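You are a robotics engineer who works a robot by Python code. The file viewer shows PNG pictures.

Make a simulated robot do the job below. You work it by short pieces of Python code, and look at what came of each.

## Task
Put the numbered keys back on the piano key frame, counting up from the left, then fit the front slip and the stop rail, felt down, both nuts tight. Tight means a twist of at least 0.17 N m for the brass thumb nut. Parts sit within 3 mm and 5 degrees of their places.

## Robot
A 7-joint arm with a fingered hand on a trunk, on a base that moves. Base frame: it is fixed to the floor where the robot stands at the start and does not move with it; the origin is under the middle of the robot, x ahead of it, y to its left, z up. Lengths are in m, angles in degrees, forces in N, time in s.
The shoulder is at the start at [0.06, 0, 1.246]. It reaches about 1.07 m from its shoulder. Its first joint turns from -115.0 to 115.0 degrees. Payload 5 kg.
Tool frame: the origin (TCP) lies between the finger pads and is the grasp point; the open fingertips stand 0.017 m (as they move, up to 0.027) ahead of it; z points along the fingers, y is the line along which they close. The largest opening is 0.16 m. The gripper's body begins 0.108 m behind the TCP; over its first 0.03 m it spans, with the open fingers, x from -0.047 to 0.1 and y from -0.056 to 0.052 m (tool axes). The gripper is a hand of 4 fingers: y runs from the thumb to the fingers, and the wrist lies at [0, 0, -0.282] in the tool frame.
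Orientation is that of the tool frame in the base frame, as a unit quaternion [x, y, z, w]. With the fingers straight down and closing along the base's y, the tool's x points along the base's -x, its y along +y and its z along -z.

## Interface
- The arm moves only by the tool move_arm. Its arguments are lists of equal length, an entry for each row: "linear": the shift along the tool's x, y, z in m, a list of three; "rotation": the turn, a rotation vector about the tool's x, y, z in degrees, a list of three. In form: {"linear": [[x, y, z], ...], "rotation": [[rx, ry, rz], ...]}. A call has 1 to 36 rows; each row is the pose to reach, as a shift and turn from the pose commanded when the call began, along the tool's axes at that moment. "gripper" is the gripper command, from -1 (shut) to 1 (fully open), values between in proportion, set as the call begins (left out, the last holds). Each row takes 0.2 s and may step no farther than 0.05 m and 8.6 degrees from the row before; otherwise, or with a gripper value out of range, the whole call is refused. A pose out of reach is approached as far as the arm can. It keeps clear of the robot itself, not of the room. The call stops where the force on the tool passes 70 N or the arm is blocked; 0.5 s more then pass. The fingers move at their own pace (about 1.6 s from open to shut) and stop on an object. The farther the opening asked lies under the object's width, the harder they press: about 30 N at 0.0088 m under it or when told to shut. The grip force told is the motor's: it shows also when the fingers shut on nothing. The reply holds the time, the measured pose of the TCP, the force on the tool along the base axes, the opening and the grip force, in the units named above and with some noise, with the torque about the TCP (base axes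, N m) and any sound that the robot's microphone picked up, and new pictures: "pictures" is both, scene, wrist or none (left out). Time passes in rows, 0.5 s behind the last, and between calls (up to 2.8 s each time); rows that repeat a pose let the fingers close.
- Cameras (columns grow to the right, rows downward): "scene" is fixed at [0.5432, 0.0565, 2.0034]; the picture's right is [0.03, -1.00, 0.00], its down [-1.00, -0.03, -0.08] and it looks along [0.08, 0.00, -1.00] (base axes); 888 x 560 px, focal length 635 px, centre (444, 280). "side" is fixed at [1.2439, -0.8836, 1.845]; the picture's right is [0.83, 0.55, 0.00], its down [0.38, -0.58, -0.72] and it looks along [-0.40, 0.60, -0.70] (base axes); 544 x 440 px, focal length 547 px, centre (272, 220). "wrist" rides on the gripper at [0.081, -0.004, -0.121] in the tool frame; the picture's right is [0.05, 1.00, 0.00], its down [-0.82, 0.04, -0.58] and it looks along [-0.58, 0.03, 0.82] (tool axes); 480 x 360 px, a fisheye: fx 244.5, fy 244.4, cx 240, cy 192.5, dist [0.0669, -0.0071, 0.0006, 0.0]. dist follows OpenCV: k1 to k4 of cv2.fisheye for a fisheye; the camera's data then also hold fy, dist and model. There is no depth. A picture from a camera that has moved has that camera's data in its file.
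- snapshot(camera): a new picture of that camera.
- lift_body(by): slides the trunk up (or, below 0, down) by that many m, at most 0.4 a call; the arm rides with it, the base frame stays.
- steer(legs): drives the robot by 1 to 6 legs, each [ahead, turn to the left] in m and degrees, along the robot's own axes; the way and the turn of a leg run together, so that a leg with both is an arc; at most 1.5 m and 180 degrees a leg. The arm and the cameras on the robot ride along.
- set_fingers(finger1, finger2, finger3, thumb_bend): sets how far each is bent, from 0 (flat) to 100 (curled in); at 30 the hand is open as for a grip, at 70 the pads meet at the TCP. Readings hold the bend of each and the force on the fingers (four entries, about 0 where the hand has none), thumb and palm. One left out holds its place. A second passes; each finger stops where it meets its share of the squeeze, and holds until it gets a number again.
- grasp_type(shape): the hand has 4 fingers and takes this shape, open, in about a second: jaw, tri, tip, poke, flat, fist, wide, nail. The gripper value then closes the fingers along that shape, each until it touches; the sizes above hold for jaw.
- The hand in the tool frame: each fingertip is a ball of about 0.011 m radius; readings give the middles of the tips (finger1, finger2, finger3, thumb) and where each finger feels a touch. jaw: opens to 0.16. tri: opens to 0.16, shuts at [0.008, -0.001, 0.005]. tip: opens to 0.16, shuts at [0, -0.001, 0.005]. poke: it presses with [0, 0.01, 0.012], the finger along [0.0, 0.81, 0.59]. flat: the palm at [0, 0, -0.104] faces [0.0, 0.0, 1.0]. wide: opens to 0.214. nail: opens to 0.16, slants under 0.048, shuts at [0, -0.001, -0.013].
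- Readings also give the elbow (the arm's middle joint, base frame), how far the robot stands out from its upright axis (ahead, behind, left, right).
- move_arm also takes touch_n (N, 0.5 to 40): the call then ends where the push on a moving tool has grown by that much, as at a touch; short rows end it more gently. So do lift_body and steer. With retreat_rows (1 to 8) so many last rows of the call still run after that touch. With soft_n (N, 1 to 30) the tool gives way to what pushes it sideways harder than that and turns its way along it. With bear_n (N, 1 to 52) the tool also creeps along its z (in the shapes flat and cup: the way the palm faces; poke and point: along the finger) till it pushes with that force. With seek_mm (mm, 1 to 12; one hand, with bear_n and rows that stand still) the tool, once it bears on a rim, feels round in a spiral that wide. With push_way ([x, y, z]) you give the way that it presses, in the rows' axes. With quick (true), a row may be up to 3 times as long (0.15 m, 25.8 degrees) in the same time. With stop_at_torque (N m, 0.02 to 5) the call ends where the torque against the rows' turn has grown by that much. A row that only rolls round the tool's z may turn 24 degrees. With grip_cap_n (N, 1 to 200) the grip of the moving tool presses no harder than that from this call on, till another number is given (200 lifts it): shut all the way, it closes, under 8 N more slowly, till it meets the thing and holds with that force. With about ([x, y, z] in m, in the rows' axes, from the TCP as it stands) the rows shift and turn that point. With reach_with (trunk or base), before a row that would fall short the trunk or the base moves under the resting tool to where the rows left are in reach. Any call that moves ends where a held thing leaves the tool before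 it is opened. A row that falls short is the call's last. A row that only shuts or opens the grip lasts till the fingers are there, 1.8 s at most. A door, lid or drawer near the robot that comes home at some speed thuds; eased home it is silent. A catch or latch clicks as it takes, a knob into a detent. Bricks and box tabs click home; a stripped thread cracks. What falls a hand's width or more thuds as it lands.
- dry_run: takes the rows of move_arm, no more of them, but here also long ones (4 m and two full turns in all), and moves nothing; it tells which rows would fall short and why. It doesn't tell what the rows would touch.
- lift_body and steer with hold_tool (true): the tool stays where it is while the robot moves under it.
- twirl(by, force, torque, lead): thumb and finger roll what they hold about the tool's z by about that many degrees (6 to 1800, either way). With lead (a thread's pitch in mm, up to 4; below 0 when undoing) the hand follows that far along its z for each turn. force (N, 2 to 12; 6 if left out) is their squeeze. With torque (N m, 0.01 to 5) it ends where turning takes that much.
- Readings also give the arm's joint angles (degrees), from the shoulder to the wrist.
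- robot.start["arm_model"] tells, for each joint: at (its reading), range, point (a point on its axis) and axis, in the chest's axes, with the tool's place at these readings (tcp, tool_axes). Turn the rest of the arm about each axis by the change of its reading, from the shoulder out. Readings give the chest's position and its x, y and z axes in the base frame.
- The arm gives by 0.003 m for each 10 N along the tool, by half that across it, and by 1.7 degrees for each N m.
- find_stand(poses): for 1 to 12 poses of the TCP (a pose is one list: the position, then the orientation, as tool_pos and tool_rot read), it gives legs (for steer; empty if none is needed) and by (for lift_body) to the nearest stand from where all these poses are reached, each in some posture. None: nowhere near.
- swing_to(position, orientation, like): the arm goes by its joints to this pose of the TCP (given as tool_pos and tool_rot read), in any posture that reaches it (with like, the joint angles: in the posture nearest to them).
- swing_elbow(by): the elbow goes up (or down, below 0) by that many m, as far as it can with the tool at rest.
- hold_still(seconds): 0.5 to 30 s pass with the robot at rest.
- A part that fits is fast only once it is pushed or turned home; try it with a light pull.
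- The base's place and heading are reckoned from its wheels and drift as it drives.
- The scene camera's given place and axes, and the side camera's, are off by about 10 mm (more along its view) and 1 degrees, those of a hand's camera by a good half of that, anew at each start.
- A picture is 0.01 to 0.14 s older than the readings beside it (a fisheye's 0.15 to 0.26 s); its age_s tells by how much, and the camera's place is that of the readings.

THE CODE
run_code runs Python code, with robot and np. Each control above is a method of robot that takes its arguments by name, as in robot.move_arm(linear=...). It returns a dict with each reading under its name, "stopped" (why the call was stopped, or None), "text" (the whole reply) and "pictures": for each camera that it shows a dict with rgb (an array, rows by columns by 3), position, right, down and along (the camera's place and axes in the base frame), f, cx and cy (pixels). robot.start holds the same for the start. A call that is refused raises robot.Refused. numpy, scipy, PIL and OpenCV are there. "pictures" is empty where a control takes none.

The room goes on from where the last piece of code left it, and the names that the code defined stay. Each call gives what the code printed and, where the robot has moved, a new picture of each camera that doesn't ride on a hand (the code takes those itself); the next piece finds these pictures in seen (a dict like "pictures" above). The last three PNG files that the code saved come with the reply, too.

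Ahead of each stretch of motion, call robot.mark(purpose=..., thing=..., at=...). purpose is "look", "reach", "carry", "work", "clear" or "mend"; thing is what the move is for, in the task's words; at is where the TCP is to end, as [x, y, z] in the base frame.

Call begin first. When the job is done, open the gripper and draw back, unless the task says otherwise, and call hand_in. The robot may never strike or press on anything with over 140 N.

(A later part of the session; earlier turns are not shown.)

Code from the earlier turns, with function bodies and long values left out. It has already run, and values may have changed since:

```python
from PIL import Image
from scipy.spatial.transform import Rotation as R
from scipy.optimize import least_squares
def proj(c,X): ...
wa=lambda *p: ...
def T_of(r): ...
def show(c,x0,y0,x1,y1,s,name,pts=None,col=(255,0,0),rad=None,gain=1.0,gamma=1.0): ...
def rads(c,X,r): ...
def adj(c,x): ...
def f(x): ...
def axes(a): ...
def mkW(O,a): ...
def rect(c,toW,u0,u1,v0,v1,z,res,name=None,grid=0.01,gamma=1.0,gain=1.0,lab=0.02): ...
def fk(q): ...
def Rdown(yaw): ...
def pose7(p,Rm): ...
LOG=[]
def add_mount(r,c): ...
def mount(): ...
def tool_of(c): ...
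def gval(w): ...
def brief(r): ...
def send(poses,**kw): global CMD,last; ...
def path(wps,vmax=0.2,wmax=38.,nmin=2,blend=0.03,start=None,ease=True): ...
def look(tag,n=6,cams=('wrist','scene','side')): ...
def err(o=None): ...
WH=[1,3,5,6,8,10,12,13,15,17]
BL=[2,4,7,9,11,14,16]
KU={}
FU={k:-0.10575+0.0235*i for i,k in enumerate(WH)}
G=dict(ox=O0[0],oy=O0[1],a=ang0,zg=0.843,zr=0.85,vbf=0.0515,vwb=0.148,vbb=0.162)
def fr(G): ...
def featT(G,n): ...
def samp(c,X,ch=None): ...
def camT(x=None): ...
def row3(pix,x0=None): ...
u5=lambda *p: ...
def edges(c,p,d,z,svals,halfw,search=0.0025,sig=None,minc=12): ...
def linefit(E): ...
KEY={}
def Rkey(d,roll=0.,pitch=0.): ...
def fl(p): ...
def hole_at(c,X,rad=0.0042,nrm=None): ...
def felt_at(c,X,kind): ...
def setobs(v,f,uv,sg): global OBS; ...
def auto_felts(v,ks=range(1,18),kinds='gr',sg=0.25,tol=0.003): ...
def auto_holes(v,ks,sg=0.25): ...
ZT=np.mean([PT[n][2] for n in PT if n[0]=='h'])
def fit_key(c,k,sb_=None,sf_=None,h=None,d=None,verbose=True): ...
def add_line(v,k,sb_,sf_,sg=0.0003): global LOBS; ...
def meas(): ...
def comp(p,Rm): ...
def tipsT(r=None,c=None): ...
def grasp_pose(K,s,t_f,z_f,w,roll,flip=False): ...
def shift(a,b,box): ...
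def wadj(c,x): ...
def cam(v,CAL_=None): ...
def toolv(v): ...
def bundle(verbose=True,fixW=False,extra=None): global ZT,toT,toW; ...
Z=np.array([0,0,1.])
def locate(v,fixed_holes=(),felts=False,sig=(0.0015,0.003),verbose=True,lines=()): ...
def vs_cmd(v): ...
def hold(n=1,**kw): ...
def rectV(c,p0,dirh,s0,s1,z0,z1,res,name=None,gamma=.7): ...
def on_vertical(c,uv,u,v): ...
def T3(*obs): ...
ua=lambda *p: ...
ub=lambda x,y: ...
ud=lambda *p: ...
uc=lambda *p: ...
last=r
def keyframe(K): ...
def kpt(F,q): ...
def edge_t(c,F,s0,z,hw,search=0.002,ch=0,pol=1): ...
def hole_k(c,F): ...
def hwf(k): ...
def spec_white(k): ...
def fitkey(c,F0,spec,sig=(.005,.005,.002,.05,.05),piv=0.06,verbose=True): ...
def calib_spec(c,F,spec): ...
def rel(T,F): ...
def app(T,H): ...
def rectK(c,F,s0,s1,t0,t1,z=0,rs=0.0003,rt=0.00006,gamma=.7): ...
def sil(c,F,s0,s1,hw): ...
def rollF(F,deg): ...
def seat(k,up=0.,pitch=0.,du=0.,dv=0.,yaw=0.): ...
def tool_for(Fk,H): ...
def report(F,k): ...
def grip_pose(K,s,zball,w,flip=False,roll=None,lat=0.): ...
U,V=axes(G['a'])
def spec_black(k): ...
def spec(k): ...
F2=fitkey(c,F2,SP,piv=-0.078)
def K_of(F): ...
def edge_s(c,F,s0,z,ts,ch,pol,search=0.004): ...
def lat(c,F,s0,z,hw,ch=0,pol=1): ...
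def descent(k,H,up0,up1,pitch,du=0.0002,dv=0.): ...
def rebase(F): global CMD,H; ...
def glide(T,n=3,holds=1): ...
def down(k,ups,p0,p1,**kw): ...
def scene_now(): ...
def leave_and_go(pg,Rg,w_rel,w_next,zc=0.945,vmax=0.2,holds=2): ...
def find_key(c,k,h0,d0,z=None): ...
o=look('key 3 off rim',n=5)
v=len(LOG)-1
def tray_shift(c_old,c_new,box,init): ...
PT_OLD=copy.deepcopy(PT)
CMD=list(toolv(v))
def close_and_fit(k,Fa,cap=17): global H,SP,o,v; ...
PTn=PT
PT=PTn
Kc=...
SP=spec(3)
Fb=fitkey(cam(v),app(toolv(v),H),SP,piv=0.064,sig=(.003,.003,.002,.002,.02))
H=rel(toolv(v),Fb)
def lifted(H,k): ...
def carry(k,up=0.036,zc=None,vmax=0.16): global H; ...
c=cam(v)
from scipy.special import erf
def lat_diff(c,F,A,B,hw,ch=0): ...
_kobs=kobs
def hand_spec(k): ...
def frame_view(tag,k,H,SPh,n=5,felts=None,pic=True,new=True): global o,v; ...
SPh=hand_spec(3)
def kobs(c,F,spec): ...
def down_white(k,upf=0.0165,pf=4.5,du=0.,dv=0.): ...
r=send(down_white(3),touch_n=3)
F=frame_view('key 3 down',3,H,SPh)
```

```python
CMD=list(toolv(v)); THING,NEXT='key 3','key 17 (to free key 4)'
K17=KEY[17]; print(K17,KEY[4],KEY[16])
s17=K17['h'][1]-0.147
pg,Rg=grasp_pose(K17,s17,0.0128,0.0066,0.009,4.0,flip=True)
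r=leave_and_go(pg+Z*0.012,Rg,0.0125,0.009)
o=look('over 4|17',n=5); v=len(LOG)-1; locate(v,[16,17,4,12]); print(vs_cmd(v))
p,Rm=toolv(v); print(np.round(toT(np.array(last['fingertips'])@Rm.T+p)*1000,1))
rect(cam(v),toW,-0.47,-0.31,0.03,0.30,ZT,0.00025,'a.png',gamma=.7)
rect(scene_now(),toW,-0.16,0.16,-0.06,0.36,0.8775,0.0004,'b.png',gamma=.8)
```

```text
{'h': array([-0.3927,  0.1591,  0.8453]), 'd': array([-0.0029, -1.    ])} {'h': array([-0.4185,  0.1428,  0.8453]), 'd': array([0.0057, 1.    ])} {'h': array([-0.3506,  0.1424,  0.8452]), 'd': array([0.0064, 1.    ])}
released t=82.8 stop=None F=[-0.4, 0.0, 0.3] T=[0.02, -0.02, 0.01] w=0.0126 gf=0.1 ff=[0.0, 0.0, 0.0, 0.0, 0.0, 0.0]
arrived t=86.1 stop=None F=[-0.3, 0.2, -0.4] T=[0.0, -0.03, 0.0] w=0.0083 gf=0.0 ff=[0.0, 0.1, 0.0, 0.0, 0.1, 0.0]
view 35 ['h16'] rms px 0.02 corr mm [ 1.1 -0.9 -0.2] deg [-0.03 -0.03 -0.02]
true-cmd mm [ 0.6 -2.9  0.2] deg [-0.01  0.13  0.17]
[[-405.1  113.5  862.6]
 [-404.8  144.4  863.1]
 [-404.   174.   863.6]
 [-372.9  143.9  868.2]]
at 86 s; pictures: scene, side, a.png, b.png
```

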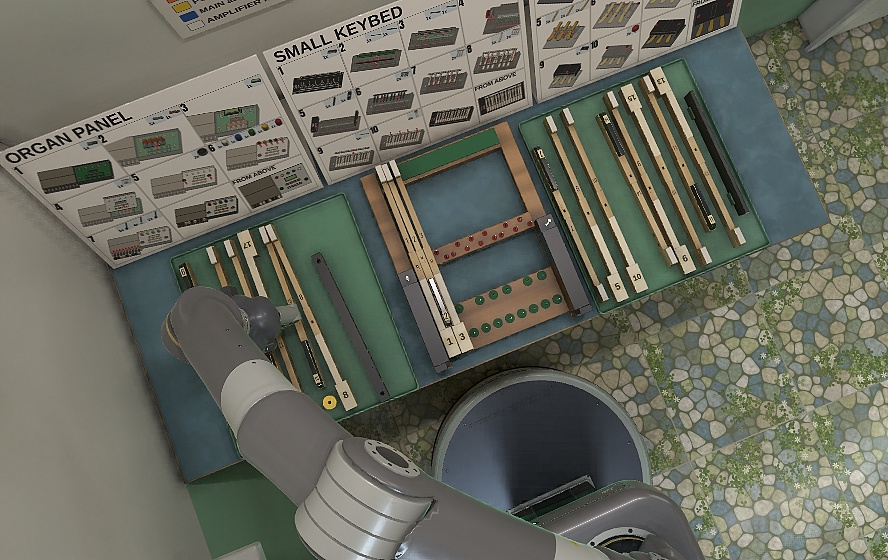

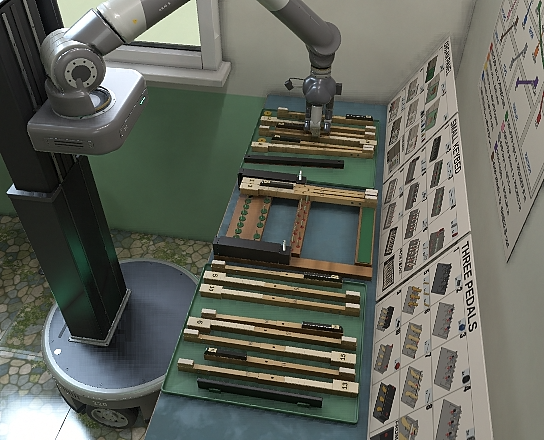

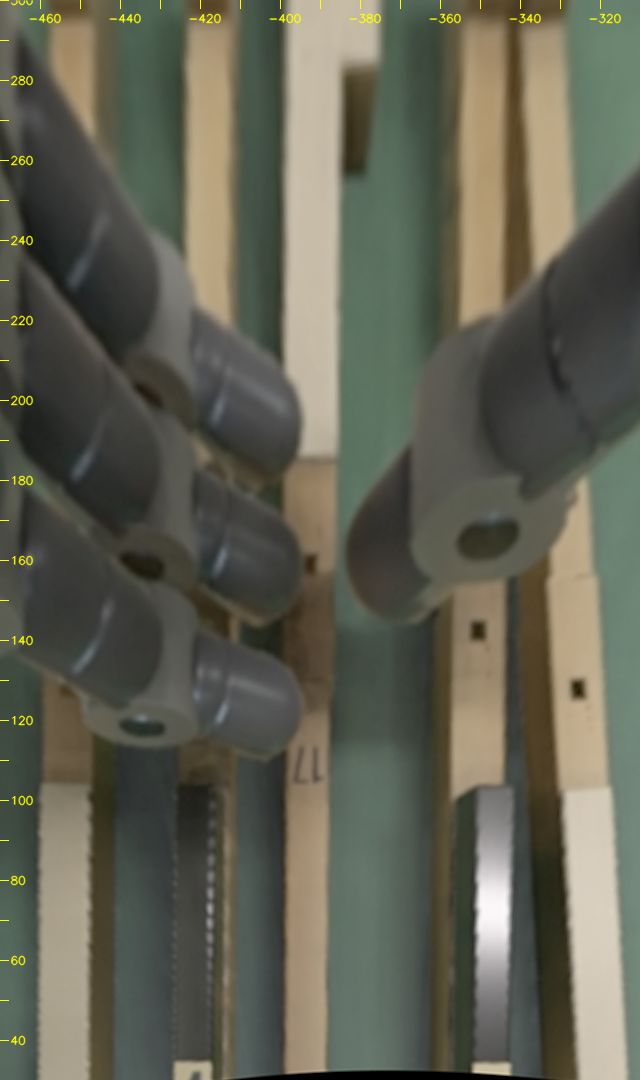

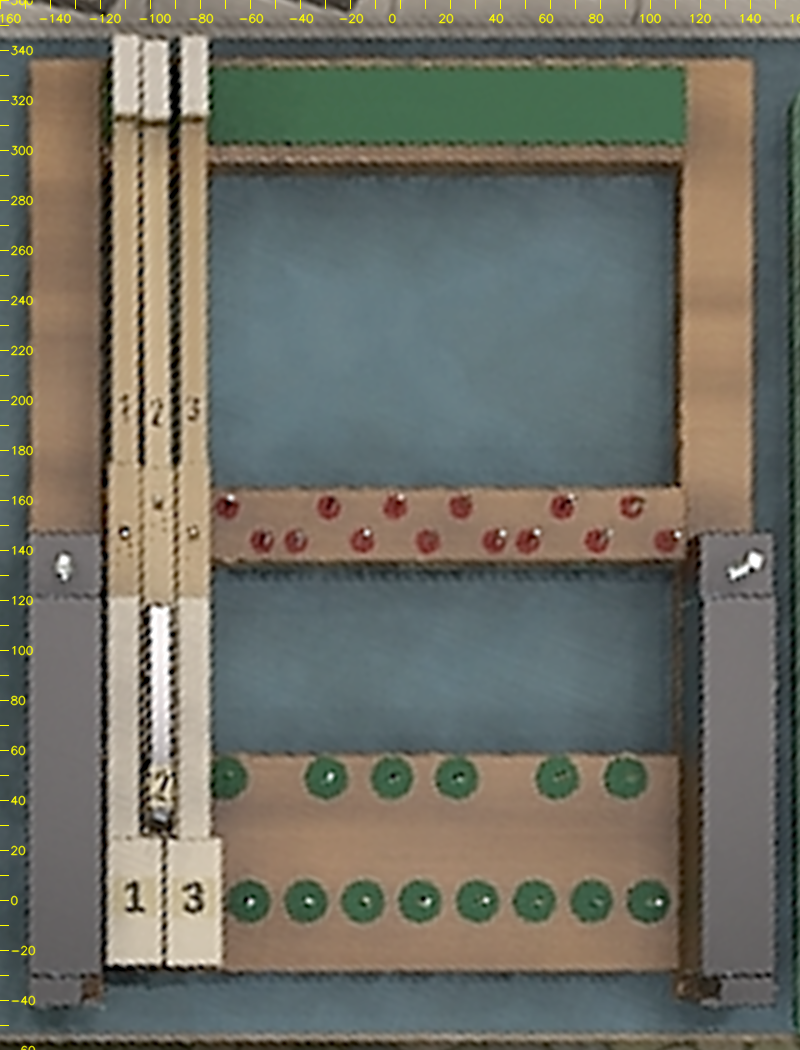

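```python
CMD=list(toolv(v))
pg,Rg=grasp_pose(K17,s17,0.0128,0.0060,0.0085,4.0,flip=True); pe=pg+U*0.011-Z*0.001
robot.mark(purpose='work',thing='key 17 (to free key 4)',at=fl(pe))
rows=path([(pg+Z*0.004,Rg),(pg,Rg)],vmax=0.025,blend=0.002); rows+=path([(pe,Rg)],vmax=0.018,start=(pg,Rg))
r=send(rows,touch_n=4); print(brief(r),r.get('touch'))
if r['stopped'] is None:
    p4,R4=grip_pose(KEY[4],-0.078,0.0075+0.021,0.012)
    robot.mark(purpose='reach',thing='key 4',at=fl(p4-Z*0.021))
    r=send(path([(pe-U*0.001+Z*0.026,Rg),(p4+Z*0.004,R4),(p4,R4)],vmax=0.08,blend=0.008)+[(p4,R4)]*2,gripper=gval(0.012)); print(brief(r))
o=look('over key 4',n=5); v=len(LOG)-1
def on_key(k,K=None):
    """put this view's pose right by the key's own marks (the key is taken to lie at K)"""
    K=K or KEY[k]; F0=keyframe(K); SP=spec(k); piv=-0.078 if k in BL else 0.064
    F=fitkey(cam(v),F0,SP,piv=piv,sig=(.004,.004,.002,.002,.015)); F=fitkey(cam(v),F,SP,piv=piv,sig=(.004,.004,.002,.001,.015),verbose=False)
    return F
F4=on_key(4); print(np.round(toT(F4[0])*1000,1),KEY[4]['h'])
show(cam(v),60,0,420,360,3,'a.png',gamma=.8)
rect(cam(v),toW,-0.47,-0.31,-0.03,0.2,ZT,0.00025,'b.png',gamma=.7)
```

```text
t=88.6 stop=None F=[-0.6, 0.3, 0.9] T=[0.03, 0.0, -0.01] w=0.0083 gf=0.1 ff=[0.0, 0.2, 0.1, 0.1, 0.2, 0.1] None
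t=91.2 stop=None F=[-0.2, -0.8, -0.1] T=[-0.02, 0.01, -0.02] w=0.0119 gf=0.0 ff=[0.0, 0.0, 0.0, 0.1, 0.1, 0.1]
key fit: ds,dt,dz mm [-0.2   3.24  1.09] pitch(nose up),yaw deg [ 0.07 -0.63] obs ['labF', 'labB', 'sharp', 'block', 'hole'] 11 rms 0.58
[-420.8  142.6  846.4] [-0.4185  0.1428  0.8453]
at 91 s; pictures: scene, side, a.png, b.png
```

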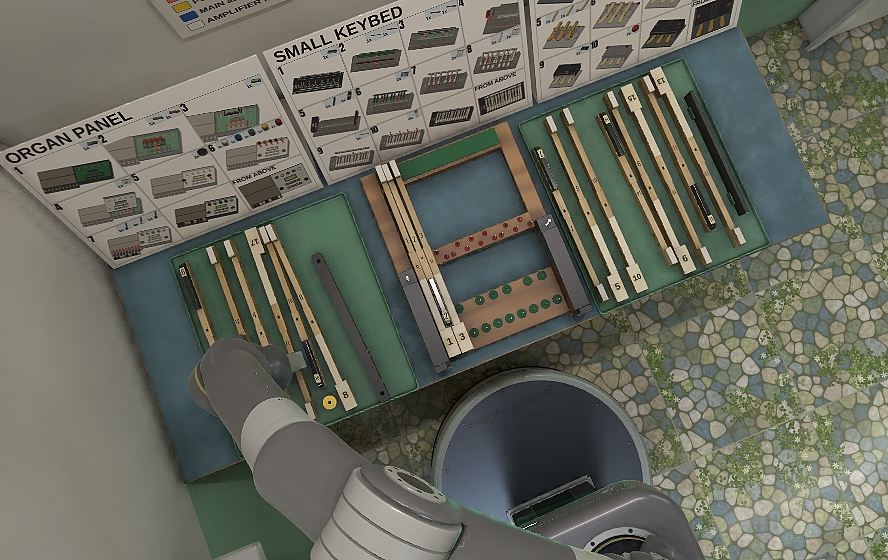

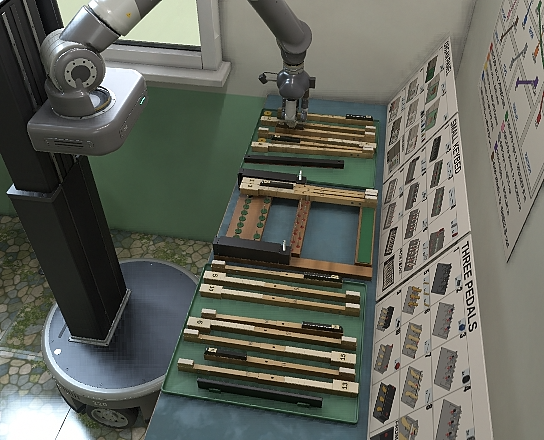

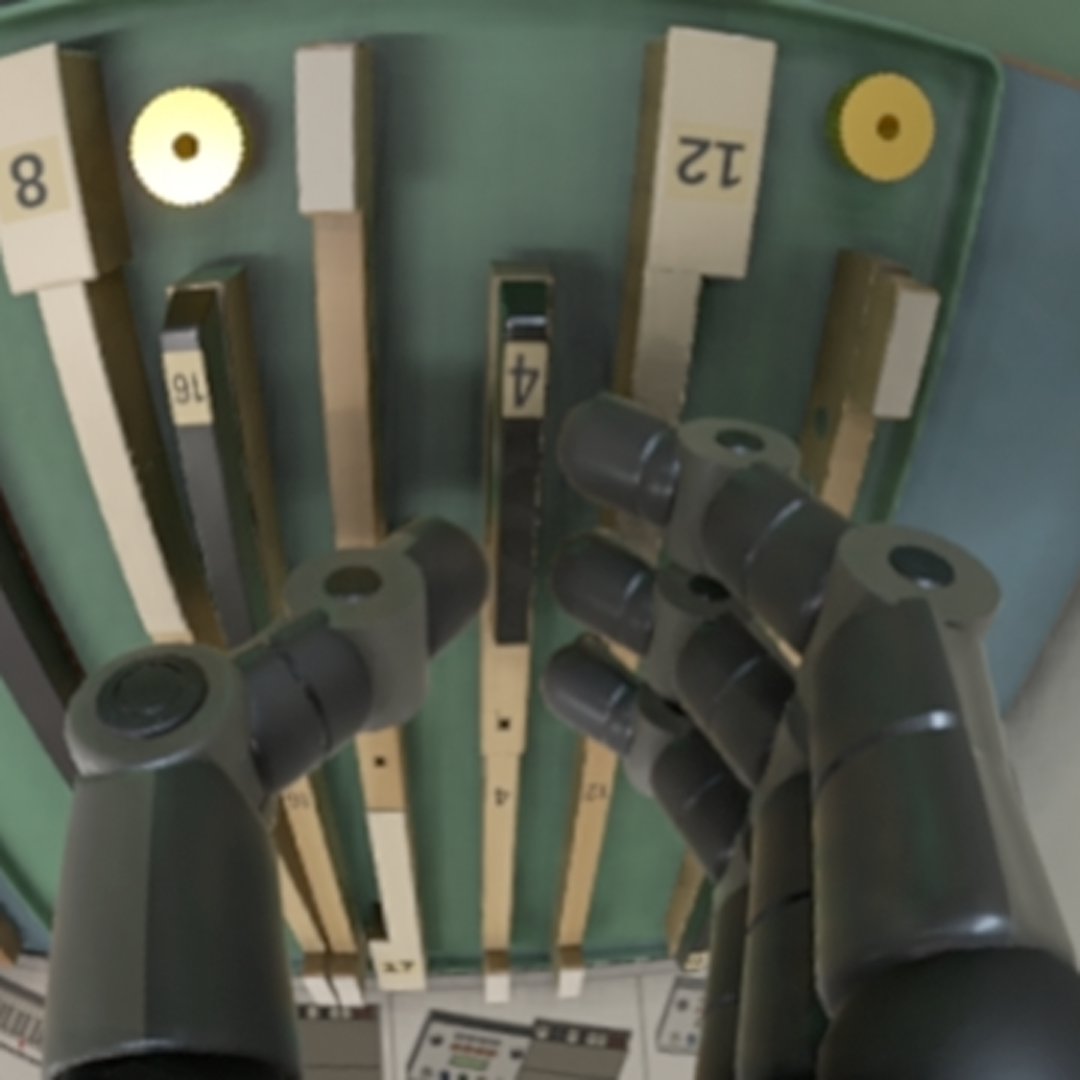

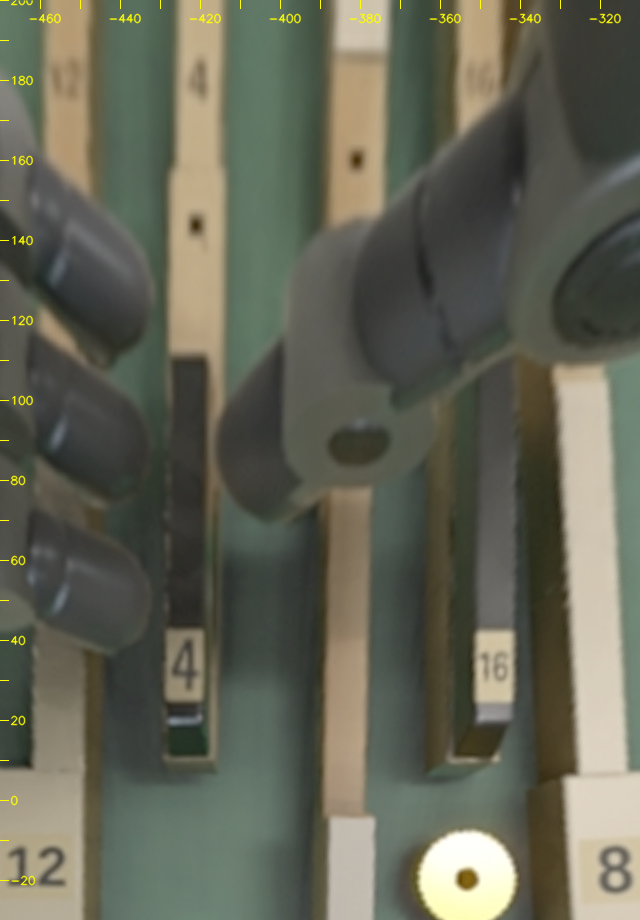

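```python
def pick(k,F,w=0.012,zb=None,flip=False):
    global CMD
    CMD=list(toolv(v)); K=K_of(F)
    s_,z_=(-0.078,0.007) if k in BL else (0.0645,-0.0035)
    pg,Rg=grip_pose(K,s_,z_ if zb is None else zb,w)
    robot.mark(purpose='reach',thing='key %d'%k,at=fl(pg))
    dz=CMD[0][2]-pg[2]
    r=send(path([(pg+Z*max(dz-0.005,dz*0.6),Rg),(pg,Rg)],vmax=0.03,wmax=20,blend=0.003)+[(pg,Rg)],touch_n=4); print('down',brief(r),r.get('touch'))
    if r['stopped'] or max(r['finger forces'])>2: return False
    r=close_and_fit(k,F)
    return r['grip_width']>0.004 and min(r['finger forces'][:3])>3
DVB=-0.0005
def offs(F,k):
    foot=toT(kpt(F,[0,0,-0.02])); sf=-(G['vwb'] if k in WH else G['vbb']-G['vbf']); front=toT(kpt(F,[sf,-(FU[k]-KU[k]),-0.02]))
    return (foot-featT(G,('r',k)))*1000,(front-[FU[k],0 if k in WH else G['vbf'],G['zr']])*1000
def down_black(k,du=0.,dv=DVB):
    seq=[(0.0256,0.5),(0.0246,0.5),(0.0232,0.5),(0.021,0.6),(0.018,0.7),(0.0152,0.9),(0.013,1.1),(0.0112,1.4),(0.0097,1.6),(0.0086,1.8)]
    return [tool_for(seat(k,u_,p_,du,dv),H) for u_,p_ in seq]
def align_and_lower(k,F=None,felts=None):
    global SPh
    SPh=hand_spec(k); dv=DVB if k in BL else 0.
    if F is None: F=frame_view('key %d over pins'%k,k,H,SPh,pic=False,felts=felts)
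    for it in range(3):
        rebase(F); far=offs(F,k)[0][2]>29
        r=send(glide(tool_for(seat(k,0.0263 if it==0 else 0.0259,0.5 if k in BL else 0.3,0,dv),H),n=4 if far else 2))
        F=frame_view('key %d over pin'%k,k,H,SPh,pic=False,felts=felts); a,b=offs(F,k)
        if abs(a[0])<0.6 and abs(a[1]-dv*1000)<0.8 and abs(b[0])<0.9: break
    else: return F,False
    rebase(F)
    r=send(down_black(k) if k in BL else down_white(k,UPF,PF),touch_n=3); print('lowered',brief(r))
    F=frame_view('key %d down'%k,k,H,SPh,felts=felts); a,b=offs(F,k)
    return F,(a[2]<21 and b[2]<7.5)
UPF,PF=0.015,4.0
if pick(4,F4):
    carry(4,up=0.033); F,ok=align_and_lower(4); print('OK',ok)
```

```text
down t=92.8 stop=None F=[-0.4, 0.6, -0.4] T=[0.01, -0.01, -0.01] w=0.0119 gf=0.0 ff=[0.0, 0.0, 0.0, 0.0, 0.0, 0.0] None
closed t=94.0 stop=None F=[-0.1, -0.4, 0.6] T=[0.01, -0.01, -0.01] w=0.0070 gf=17.2 ff=[5.1, 4.6, 4.7, 0.1, 14.2, 0.0] [[0.0302, 0.0042, 0.006], [-0.0004, 0.005, 0.0061], [-0.0305, 0.005, 0.0059], [0.0004, -0.0055, 0.0047]]
key fit: ds,dt,dz mm [-0.8  -0.54  0.7 ] pitch(nose up),yaw deg [0.06 0.66] obs ['labF', 'labB', 'sharp', 'block', 'hole'] 11 rms 0.45
key fit: ds,dt,dz mm [-0.08 -0.01  0.13] pitch(nose up),yaw deg [0.03 0.  ] obs ['labF', 'labB', 'sharp', 'block', 'hole'] 11 rms 0.44
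tips in key frame [[-108.3, 13.0, 7.2], [-78.9, 12.7, 6.3], [-48.1, 12.7, 6.8], [-78.9, -14.5, 6.8]]
carried t=98.7 stop=None F=[0.2, 0.1, 0.2] T=[0.01, 0.08, 0.04] w=0.0062 gf=17.2 ff=[5.0, 4.7, 4.9, 0.0, 14.5, 0.0]
view 38 ['g5', 'g6', 'g7', 'g8', 'g9', 'g10', 'g11', 'g12', 'g13', 'g14', 'g15', 'g16', 'g17', 'r10', 'r12', 'r13', 'r15', 'r16', 'r17'] rms px 0.17 corr mm [-1.   0.1  0.6] deg [ 0.05 -0.09  0.1 ]
true-cmd mm [1.3 1.2 0.1] deg [-0.27  0.02 -0.07]
key fit: ds,dt,dz mm [ 0.    0.07 -0.14] pitch(nose up),yaw deg [ 0.11 -0.26] obs ['labF', 'labB', 'sharp', 'block', 'hole'] 2 rms 0.27
hole foot off pin (u,v,up) mm [ 1.71  1.51 32.4 ] front off pin [ 1.07  1.51 33.13]
view 39 ['g5', 'g6', 'g7', 'g8', 'g9', 'g10', 'g11', 'g12', 'g13', 'g14', 'g15', 'g16', 'g17', 'r13', 'r15', 'r17'] rms px 0.08 corr mm [-0.6  0.5 -1. ] deg [-0.21  0.1   0.16]
true-cmd mm [-0.2 -0.1 -0.5] deg [0.01 0.05 0.15]
key fit: ds,dt,dz mm [ 0.03 -0.01 -0.08] pitch(nose up),yaw deg [0.01 0.01] obs ['labF', 'labB', 'sharp', 'block', 'hole'] 1 rms 0.14
hole foot off pin (u,v,up) mm [-0.44 -0.54 25.77] front off pin [-0.15 -0.54 24.81]
lowered t=102.1 stop=None F=[0.8, 0.3, -0.8] T=[0.01, 0.12, -0.04] w=0.0062 gf=16.9 ff=[7.1, 4.4, 5.3, 0.0, 14.9, 0.0]
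view 40 ['g5', 'g6', 'g7', 'g8', 'g9', 'g10', 'g11', 'g12', 'g13', 'g14', 'g15', 'g16', 'r15', 'r17'] rms px 0.14 corr mm [-0.5  0.7  0.1] deg [-0.2   0.18  0.1 ]
true-cmd mm [ 0.1 -0.2  0.9] deg [-0.04  0.05  0.2 ]
key fit: ds,dt,dz mm [ 0.03 -0.07 -0.03] pitch(nose up),yaw deg [0.01 0.05] obs ['labF', 'labB', 'sharp', 'block', 'hole'] 2 rms 0.73
hole foot off pin (u,v,up) mm [-0.2  -0.67  9.42] front off pin [ 0.27 -0.61  6.08]
OK True
at 102 s; pictures: scene, side, a.png
```

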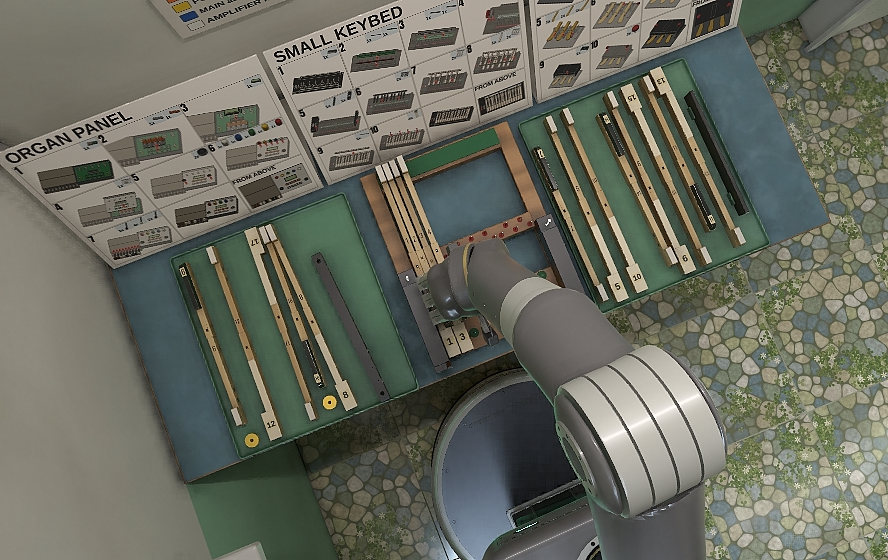

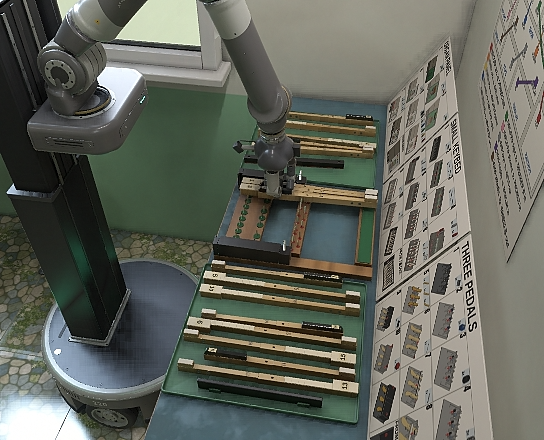

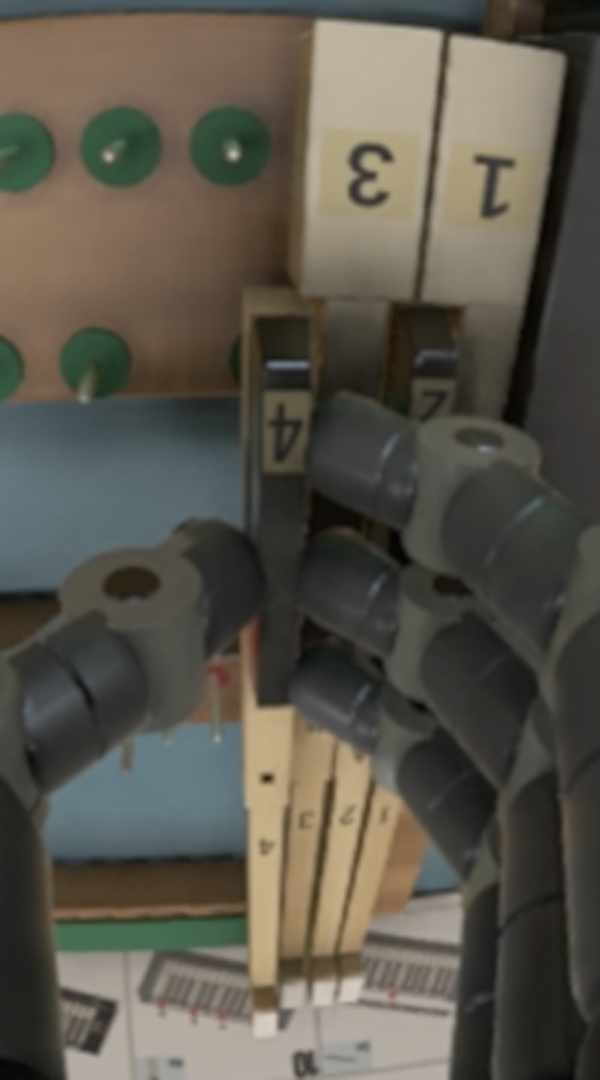

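```python
CMD=list(toolv(v)); THING,NEXT='key 4','key 5'
pg,Rg=grip_pose(KEY[5],0.0645,0.026,0.010)
r=leave_and_go(pg,Rg,0.010,0.010)
o=look('over key 5',n=5); v=len(LOG)-1; locate(v,[7,5,10,14,6,15]); print(vs_cmd(v))
F5=on_key(5)
rect(cam(v),toW,0.15,0.32,0.08,0.33,ZT,0.00025,'a.png',gamma=.7)
rect(scene_now(),toW,-0.16,0.16,-0.06,0.36,0.8775,0.0004,'b.png',gamma=.8)
```

```text
released t=103.4 stop=None F=[0.0, 0.3, -0.1] T=[-0.04, 0.0, 0.04] w=0.0099 gf=0.1 ff=[0.0, 0.0, 0.0, 0.0, 0.1, 0.0]
arrived t=106.6 stop=None F=[-0.1, 0.7, 0.1] T=[-0.02, -0.06, -0.01] w=0.0108 gf=0.1 ff=[0.0, 0.0, 0.1, 0.1, 0.0, 0.1]
view 41 ['h7', 'h5', 'h10', 'h14', 'h6', 'h15'] rms px 0.44 corr mm [-0.8  0.7 -0.4] deg [-0.05  0.08  0.17]
true-cmd mm [-0.6 -0.9  1.4] deg [-0.17 -0.02 -0.02]
key fit: ds,dt,dz mm [-0.49  0.17  0.92] pitch(nose up),yaw deg [0.03 0.15] obs ['cover', 'step', 'block', 'hole'] 12 rms 0.42
at 107 s; pictures: scene, side, a.png, b.png
```

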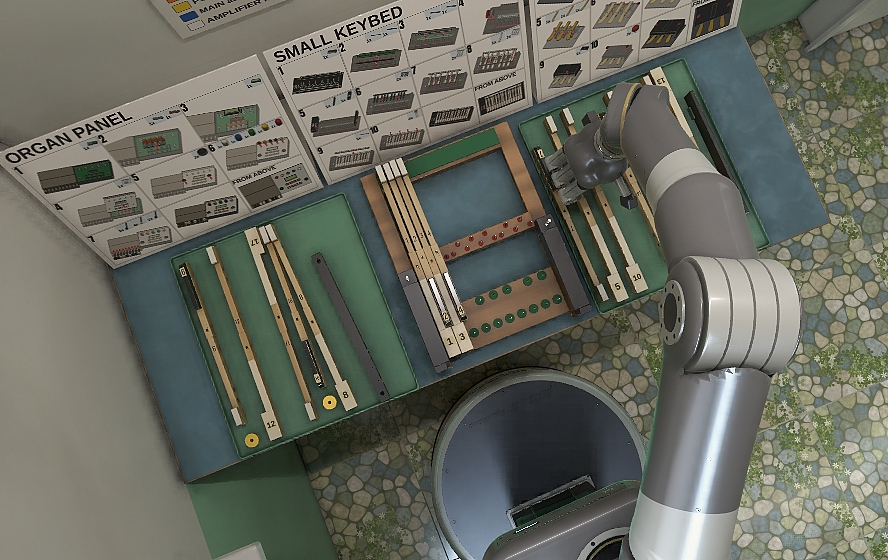

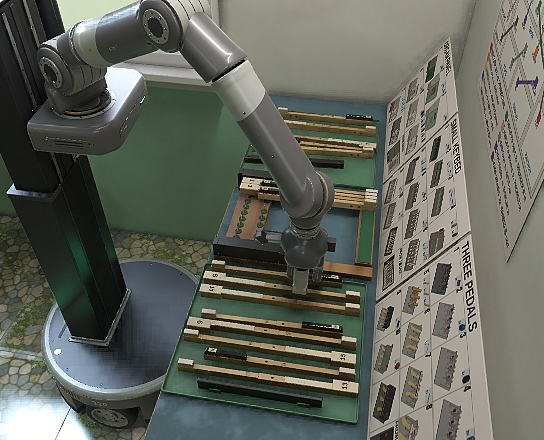

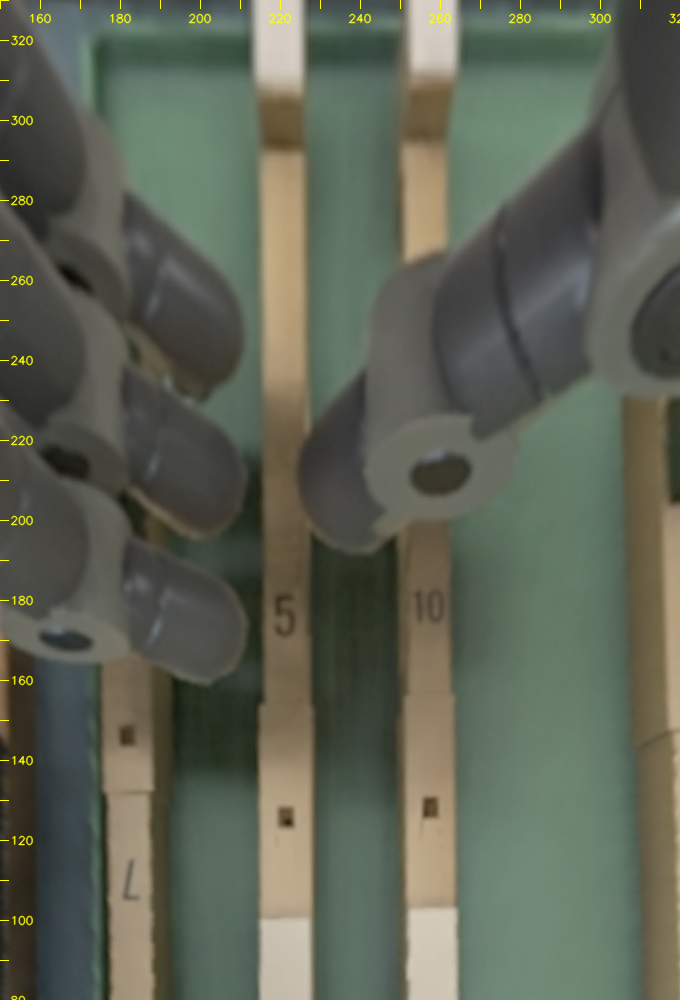

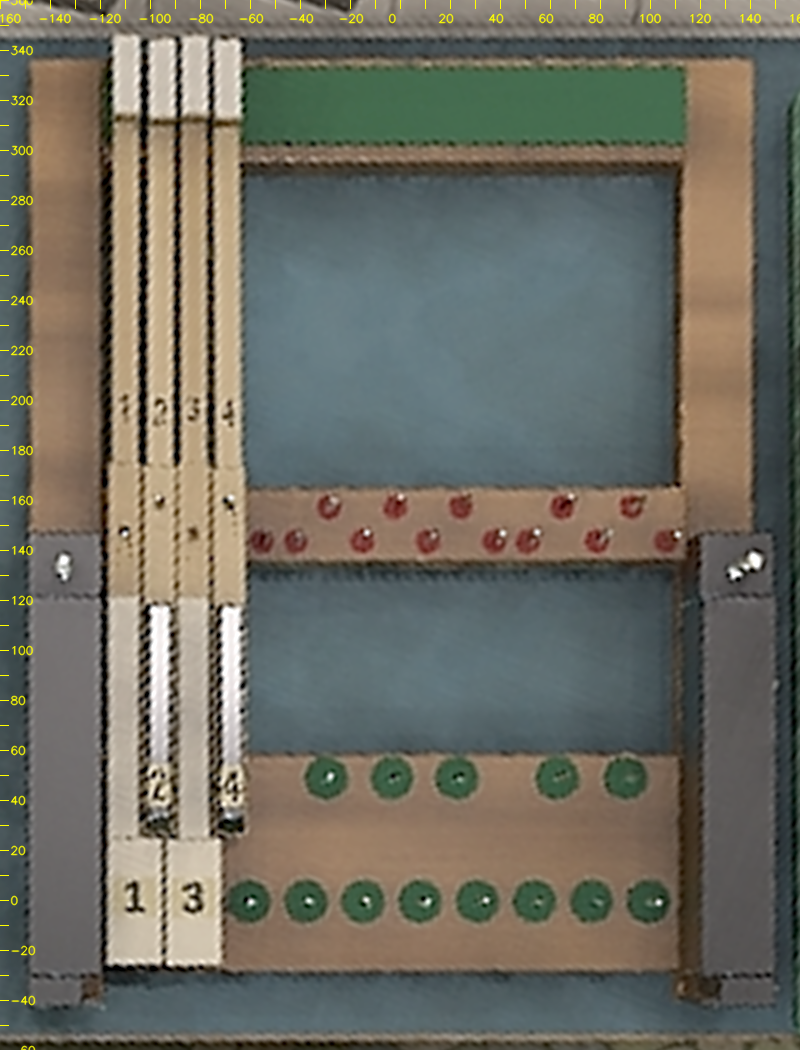

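```python
def pick_sweep(k,F,shift,w=0.0105,z0=0.0045,zb=-0.0035,frac=0.65):
    """come down around a key while easing it sideways by shift (to the hand's -y side if >0)"""
    global CMD
    CMD=list(toolv(v)); K=K_of(F)
    p0_,Rg=grip_pose(K,0.0645,z0,w); side=-Rkey(K['d'])[:,1]
    p1_=p0_+side*shift*frac; p2_=p0_+side*shift+Z*(zb-z0)
    robot.mark(purpose='reach',thing='key %d'%k,at=fl(p2_))
    rows=path([(p0_+Z*0.006,Rg),(p0_,Rg)],vmax=0.03,wmax=20,blend=0.002)
    rows+=path([(p1_,Rg),(p2_,Rg)],vmax=0.014,blend=0.0015,start=(p0_,Rg))
    r=send(rows,touch_n=4); print('down',brief(r),r.get('touch'))
    if r['stopped'] or max(r['finger forces'])>2.5: return False
    r=close_and_fit(k,(F[0]+side*shift,F[1]))
    return r['grip_width']>0.004 and min(r['finger forces'][:3])>3
okp=pick_sweep(5,F5,0.0075); print(okp)
rect(cam(v),toW,0.15,0.32,0.08,0.33,ZT,0.00025,'b.png',gamma=.7)
```

```text
down t=109.8 stop=None F=[0.9, 0.4, 0.4] T=[0.01, 0.03, -0.04] w=0.0110 gf=0.1 ff=[0.3, 0.1, 0.0, 0.0, 0.6, 0.0] [[0.0309, 0.0065, 0.0052], None, None, [-0.0003, -0.0209, 0.0024]]
closed t=110.7 stop=None F=[-0.4, 0.5, -0.6] T=[-0.04, 0.03, -0.01] w=0.0059 gf=16.7 ff=[5.1, 4.7, 4.8, 0.0, 14.6, 0.0] [[0.0309, 0.0069, 0.0051], [0.0005, 0.0043, 0.0052], [-0.0297, 0.0042, 0.0049], [0.0, -0.0049, 0.0047]]
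key fit: ds,dt,dz mm [ 0.15 -1.02 -0.23] pitch(nose up),yaw deg [ 0.1  -1.76] obs ['cover', 'step', 'block', 'hole'] 12 rms 0.46
key fit: ds,dt,dz mm [-0.01 -0.01  0.05] pitch(nose up),yaw deg [0.04 0.  ] obs ['cover', 'step', 'block', 'hole'] 12 rms 0.45
tips in key frame [[34.3, 14.1, -3.8], [64.2, 13.1, -3.8], [94.1, 14.1, -4.3], [65.5, -14.5, -4.0]]
True
at 111 s; pictures: scene, side, a.png, b.png
```

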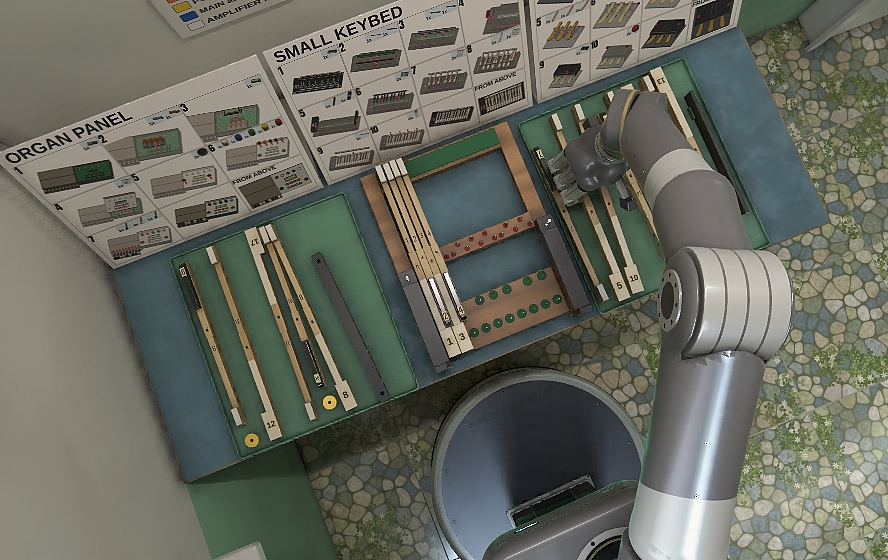

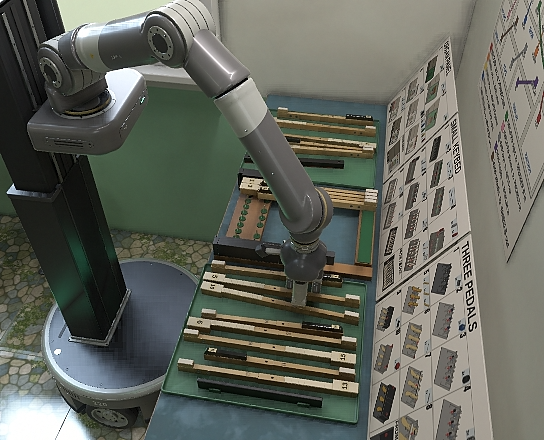

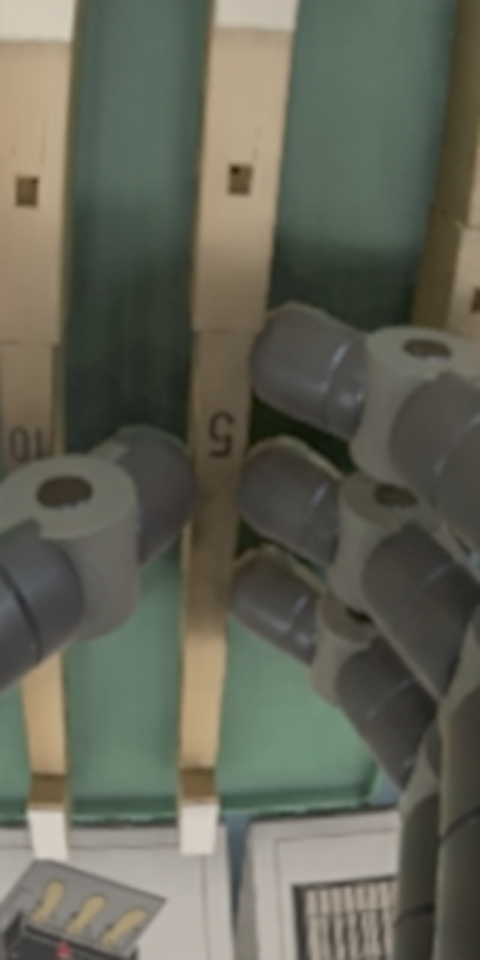

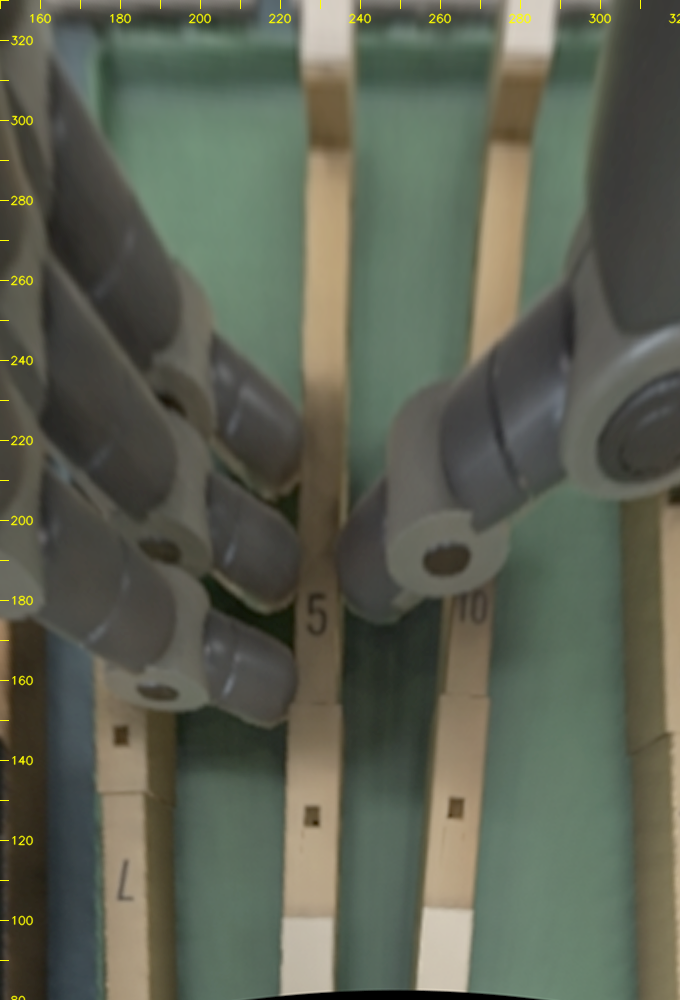

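```python
carry(5,up=0.039); F,ok=align_and_lower(5); print('OK',ok)
```

```text
carried t=114.5 stop=None F=[-0.3, 0.5, -0.3] T=[0.02, -0.03, -0.01] w=0.0062 gf=16.2 ff=[5.5, 4.8, 6.0, 0.0, 16.4, 0.0]
view 43 ['r6', 'r7', 'r8', 'r9', 'r10', 'r11', 'r12', 'r13', 'r14', 'r15', 'r16', 'r17'] rms px 0.05 corr mm [-1.1  0.3 -0.5] deg [0.   0.07 0.  ]
true-cmd mm [ 0.3 -0.3 -1.1] deg [ 0.47 -0.1  -0.33]
key fit: ds,dt,dz mm [0.2  0.25 0.35] pitch(nose up),yaw deg [-0.54 -0.05] obs ['cover', 'block', 'hole'] 0 rms 0.29
hole foot off pin (u,v,up) mm [-0.36 -0.28 37.16] front off pin [-1.35 -0.22 34.58]
view 44 ['r6', 'r7', 'r8', 'r9', 'r10', 'r11', 'r12', 'r13', 'r14', 'r15', 'r16', 'r17'] rms px 0.06 corr mm [-0.9 -0.3  0. ] deg [-0.02 -0.03  0.06]
true-cmd mm [ 0.6  0.5 -0.6] deg [-0.18 -0.05  0.21]
key fit: ds,dt,dz mm [ 0.   -0.07  0.06] pitch(nose up),yaw deg [0.14 0.35] obs ['cover', 'block', 'hole'] 1 rms 0.07
hole foot off pin (u,v,up) mm [ 1.29  0.39 26.09] front off pin [ 2.71  0.35 26.15]
view 45 ['r6', 'r7', 'r8', 'r9', 'r10', 'r11', 'r12', 'r13', 'r14', 'r15', 'r16', 'r17'] rms px 0.05 corr mm [-0.9  0.6 -0.3] deg [0.01 0.04 0.24]
true-cmd mm [ 0.4  0.4 -0.1] deg [-0.2  -0.13  0.17]
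key fit: ds,dt,dz mm [-0.01 -0.06  0.03] pitch(nose up),yaw deg [ 0.01 -0.02] obs ['cover', 'block', 'hole'] 1 rms 0.03
hole foot off pin (u,v,up) mm [ 0.66  0.36 26.03] front off pin [ 1.04  0.34 25.79]
view 46 ['r6', 'r7', 'r8', 'r9', 'r10', 'r11', 'r12', 'r13', 'r14', 'r15', 'r16', 'r17'] rms px 0.04 corr mm [ 0.8  0.  -0.8] deg [-0.01 -0.01  0.01]
true-cmd mm [-0.1  0.1 -0.2] deg [ 0.43  0.2  -0.04]
key fit: ds,dt,dz mm [-0.02  0.03  0.07] pitch(nose up),yaw deg [0.02 0.01] obs ['cover', 'block', 'hole'] 1 rms 0.07
hole foot off pin (u,v,up) mm [-0.27  0.24 25.35] front off pin [-0.35  0.25 23.56]
lowered t=119.5 stop=None F=[0.1, -0.8, 0.3] T=[0.0, -0.03, 0.03] w=0.0060 gf=16.7 ff=[5.9, 4.5, 5.5, 0.0, 15.9, 0.0]
view 47 ['r6', 'r7', 'r8', 'r9', 'r10', 'r11', 'r12', 'r13', 'r14', 'r15', 'r16', 'r17'] rms px 0.06 corr mm [-0.1  0.3  0.4] deg [-0.    0.01  0.06]
true-cmd mm [-0.3 -0.4  1.6] deg [-0.37 -0.06 -0.33]
key fit: ds,dt,dz mm [ 0.09 -0.11  0.13] pitch(nose up),yaw deg [0.18 0.54] obs ['cover', 'block', 'hole'] 1 rms 0.14
hole foot off pin (u,v,up) mm [ 0.03 -0.53 17.34] front off pin [ 0.59 -0.28  8.53]
OK False
at 120 s; pictures: scene, side, a.png
```

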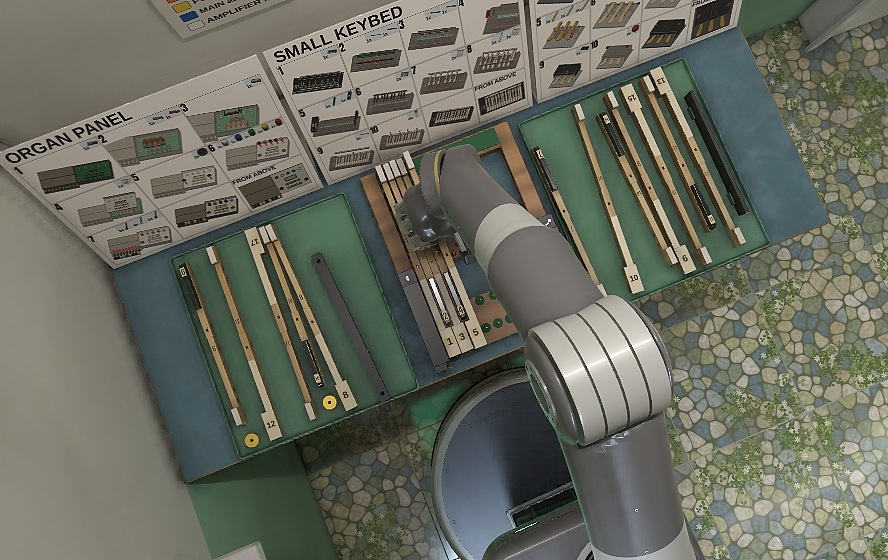

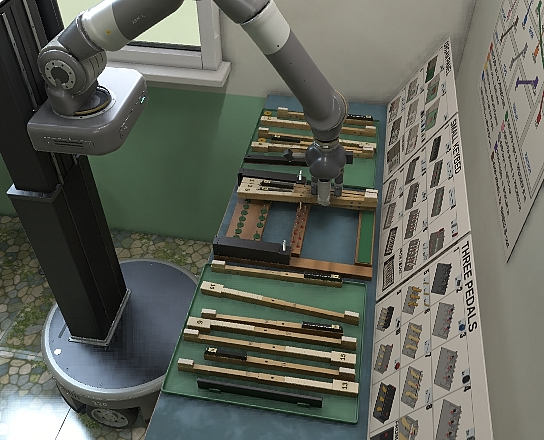

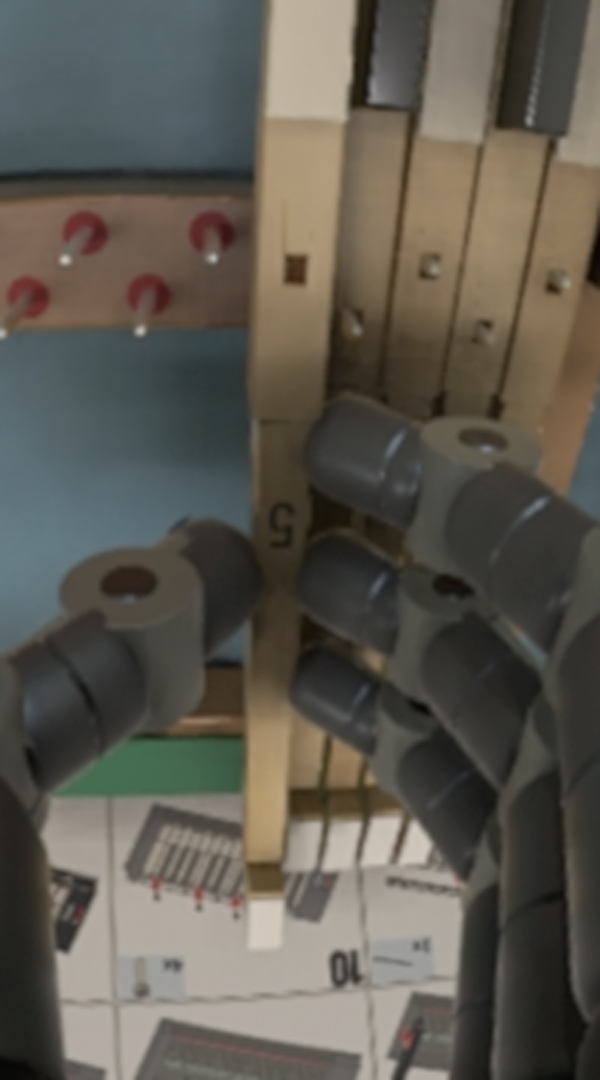

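```python
def press_on(k,F,dup=0.002,dp=0.9):
    a,b=offs(F,k); rebase(F); p0_=np.degrees(np.arcsin(F[1][2,0]))
    r=send(glide(tool_for(seat(k,a[2]/1000-dup,p0_+dp,a[0]/2000,a[1]/2000),H),n=3,holds=0),touch_n=3); print(brief(r),r.get('touch'))
    F=frame_view('key %d down'%k,k,H,SPh); a,b=offs(F,k); return F,(a[2]<21 and b[2]<7.5)
F,ok=press_on(5,F); print(ok)
```

```text
t=120.4 stop=None F=[0.7, 0.3, -1.6] T=[0.0, -0.06, 0.0] w=0.0060 gf=17.2 ff=[5.9, 4.5, 5.6, 0.1, 15.8, 0.0] [[0.031, 0.0049, 0.0043], [-0.0008, 0.0054, 0.0054], [-0.0307, 0.0037, 0.0048], [0.0003, -0.0064, 0.0051]]
view 48 ['r6', 'r7', 'r8', 'r9', 'r10', 'r11', 'r12', 'r13', 'r14', 'r15', 'r16'] rms px 0.07 corr mm [-1.  -0.2  0.2] deg [-0.03  0.1  -0.06]
true-cmd mm [-0.3 -0.1 -0.7] deg [ 0.12 -0.03  0.25]
key fit: ds,dt,dz mm [0.   0.02 0.21] pitch(nose up),yaw deg [0.17 0.07] obs ['cover', 'block', 'hole'] 1 rms 0.20
hole foot off pin (u,v,up) mm [ 0.02 -0.4  14.89] front off pin [ 0.82 -0.02  3.92]
True
at 120 s; pictures: scene, side, a.png
```

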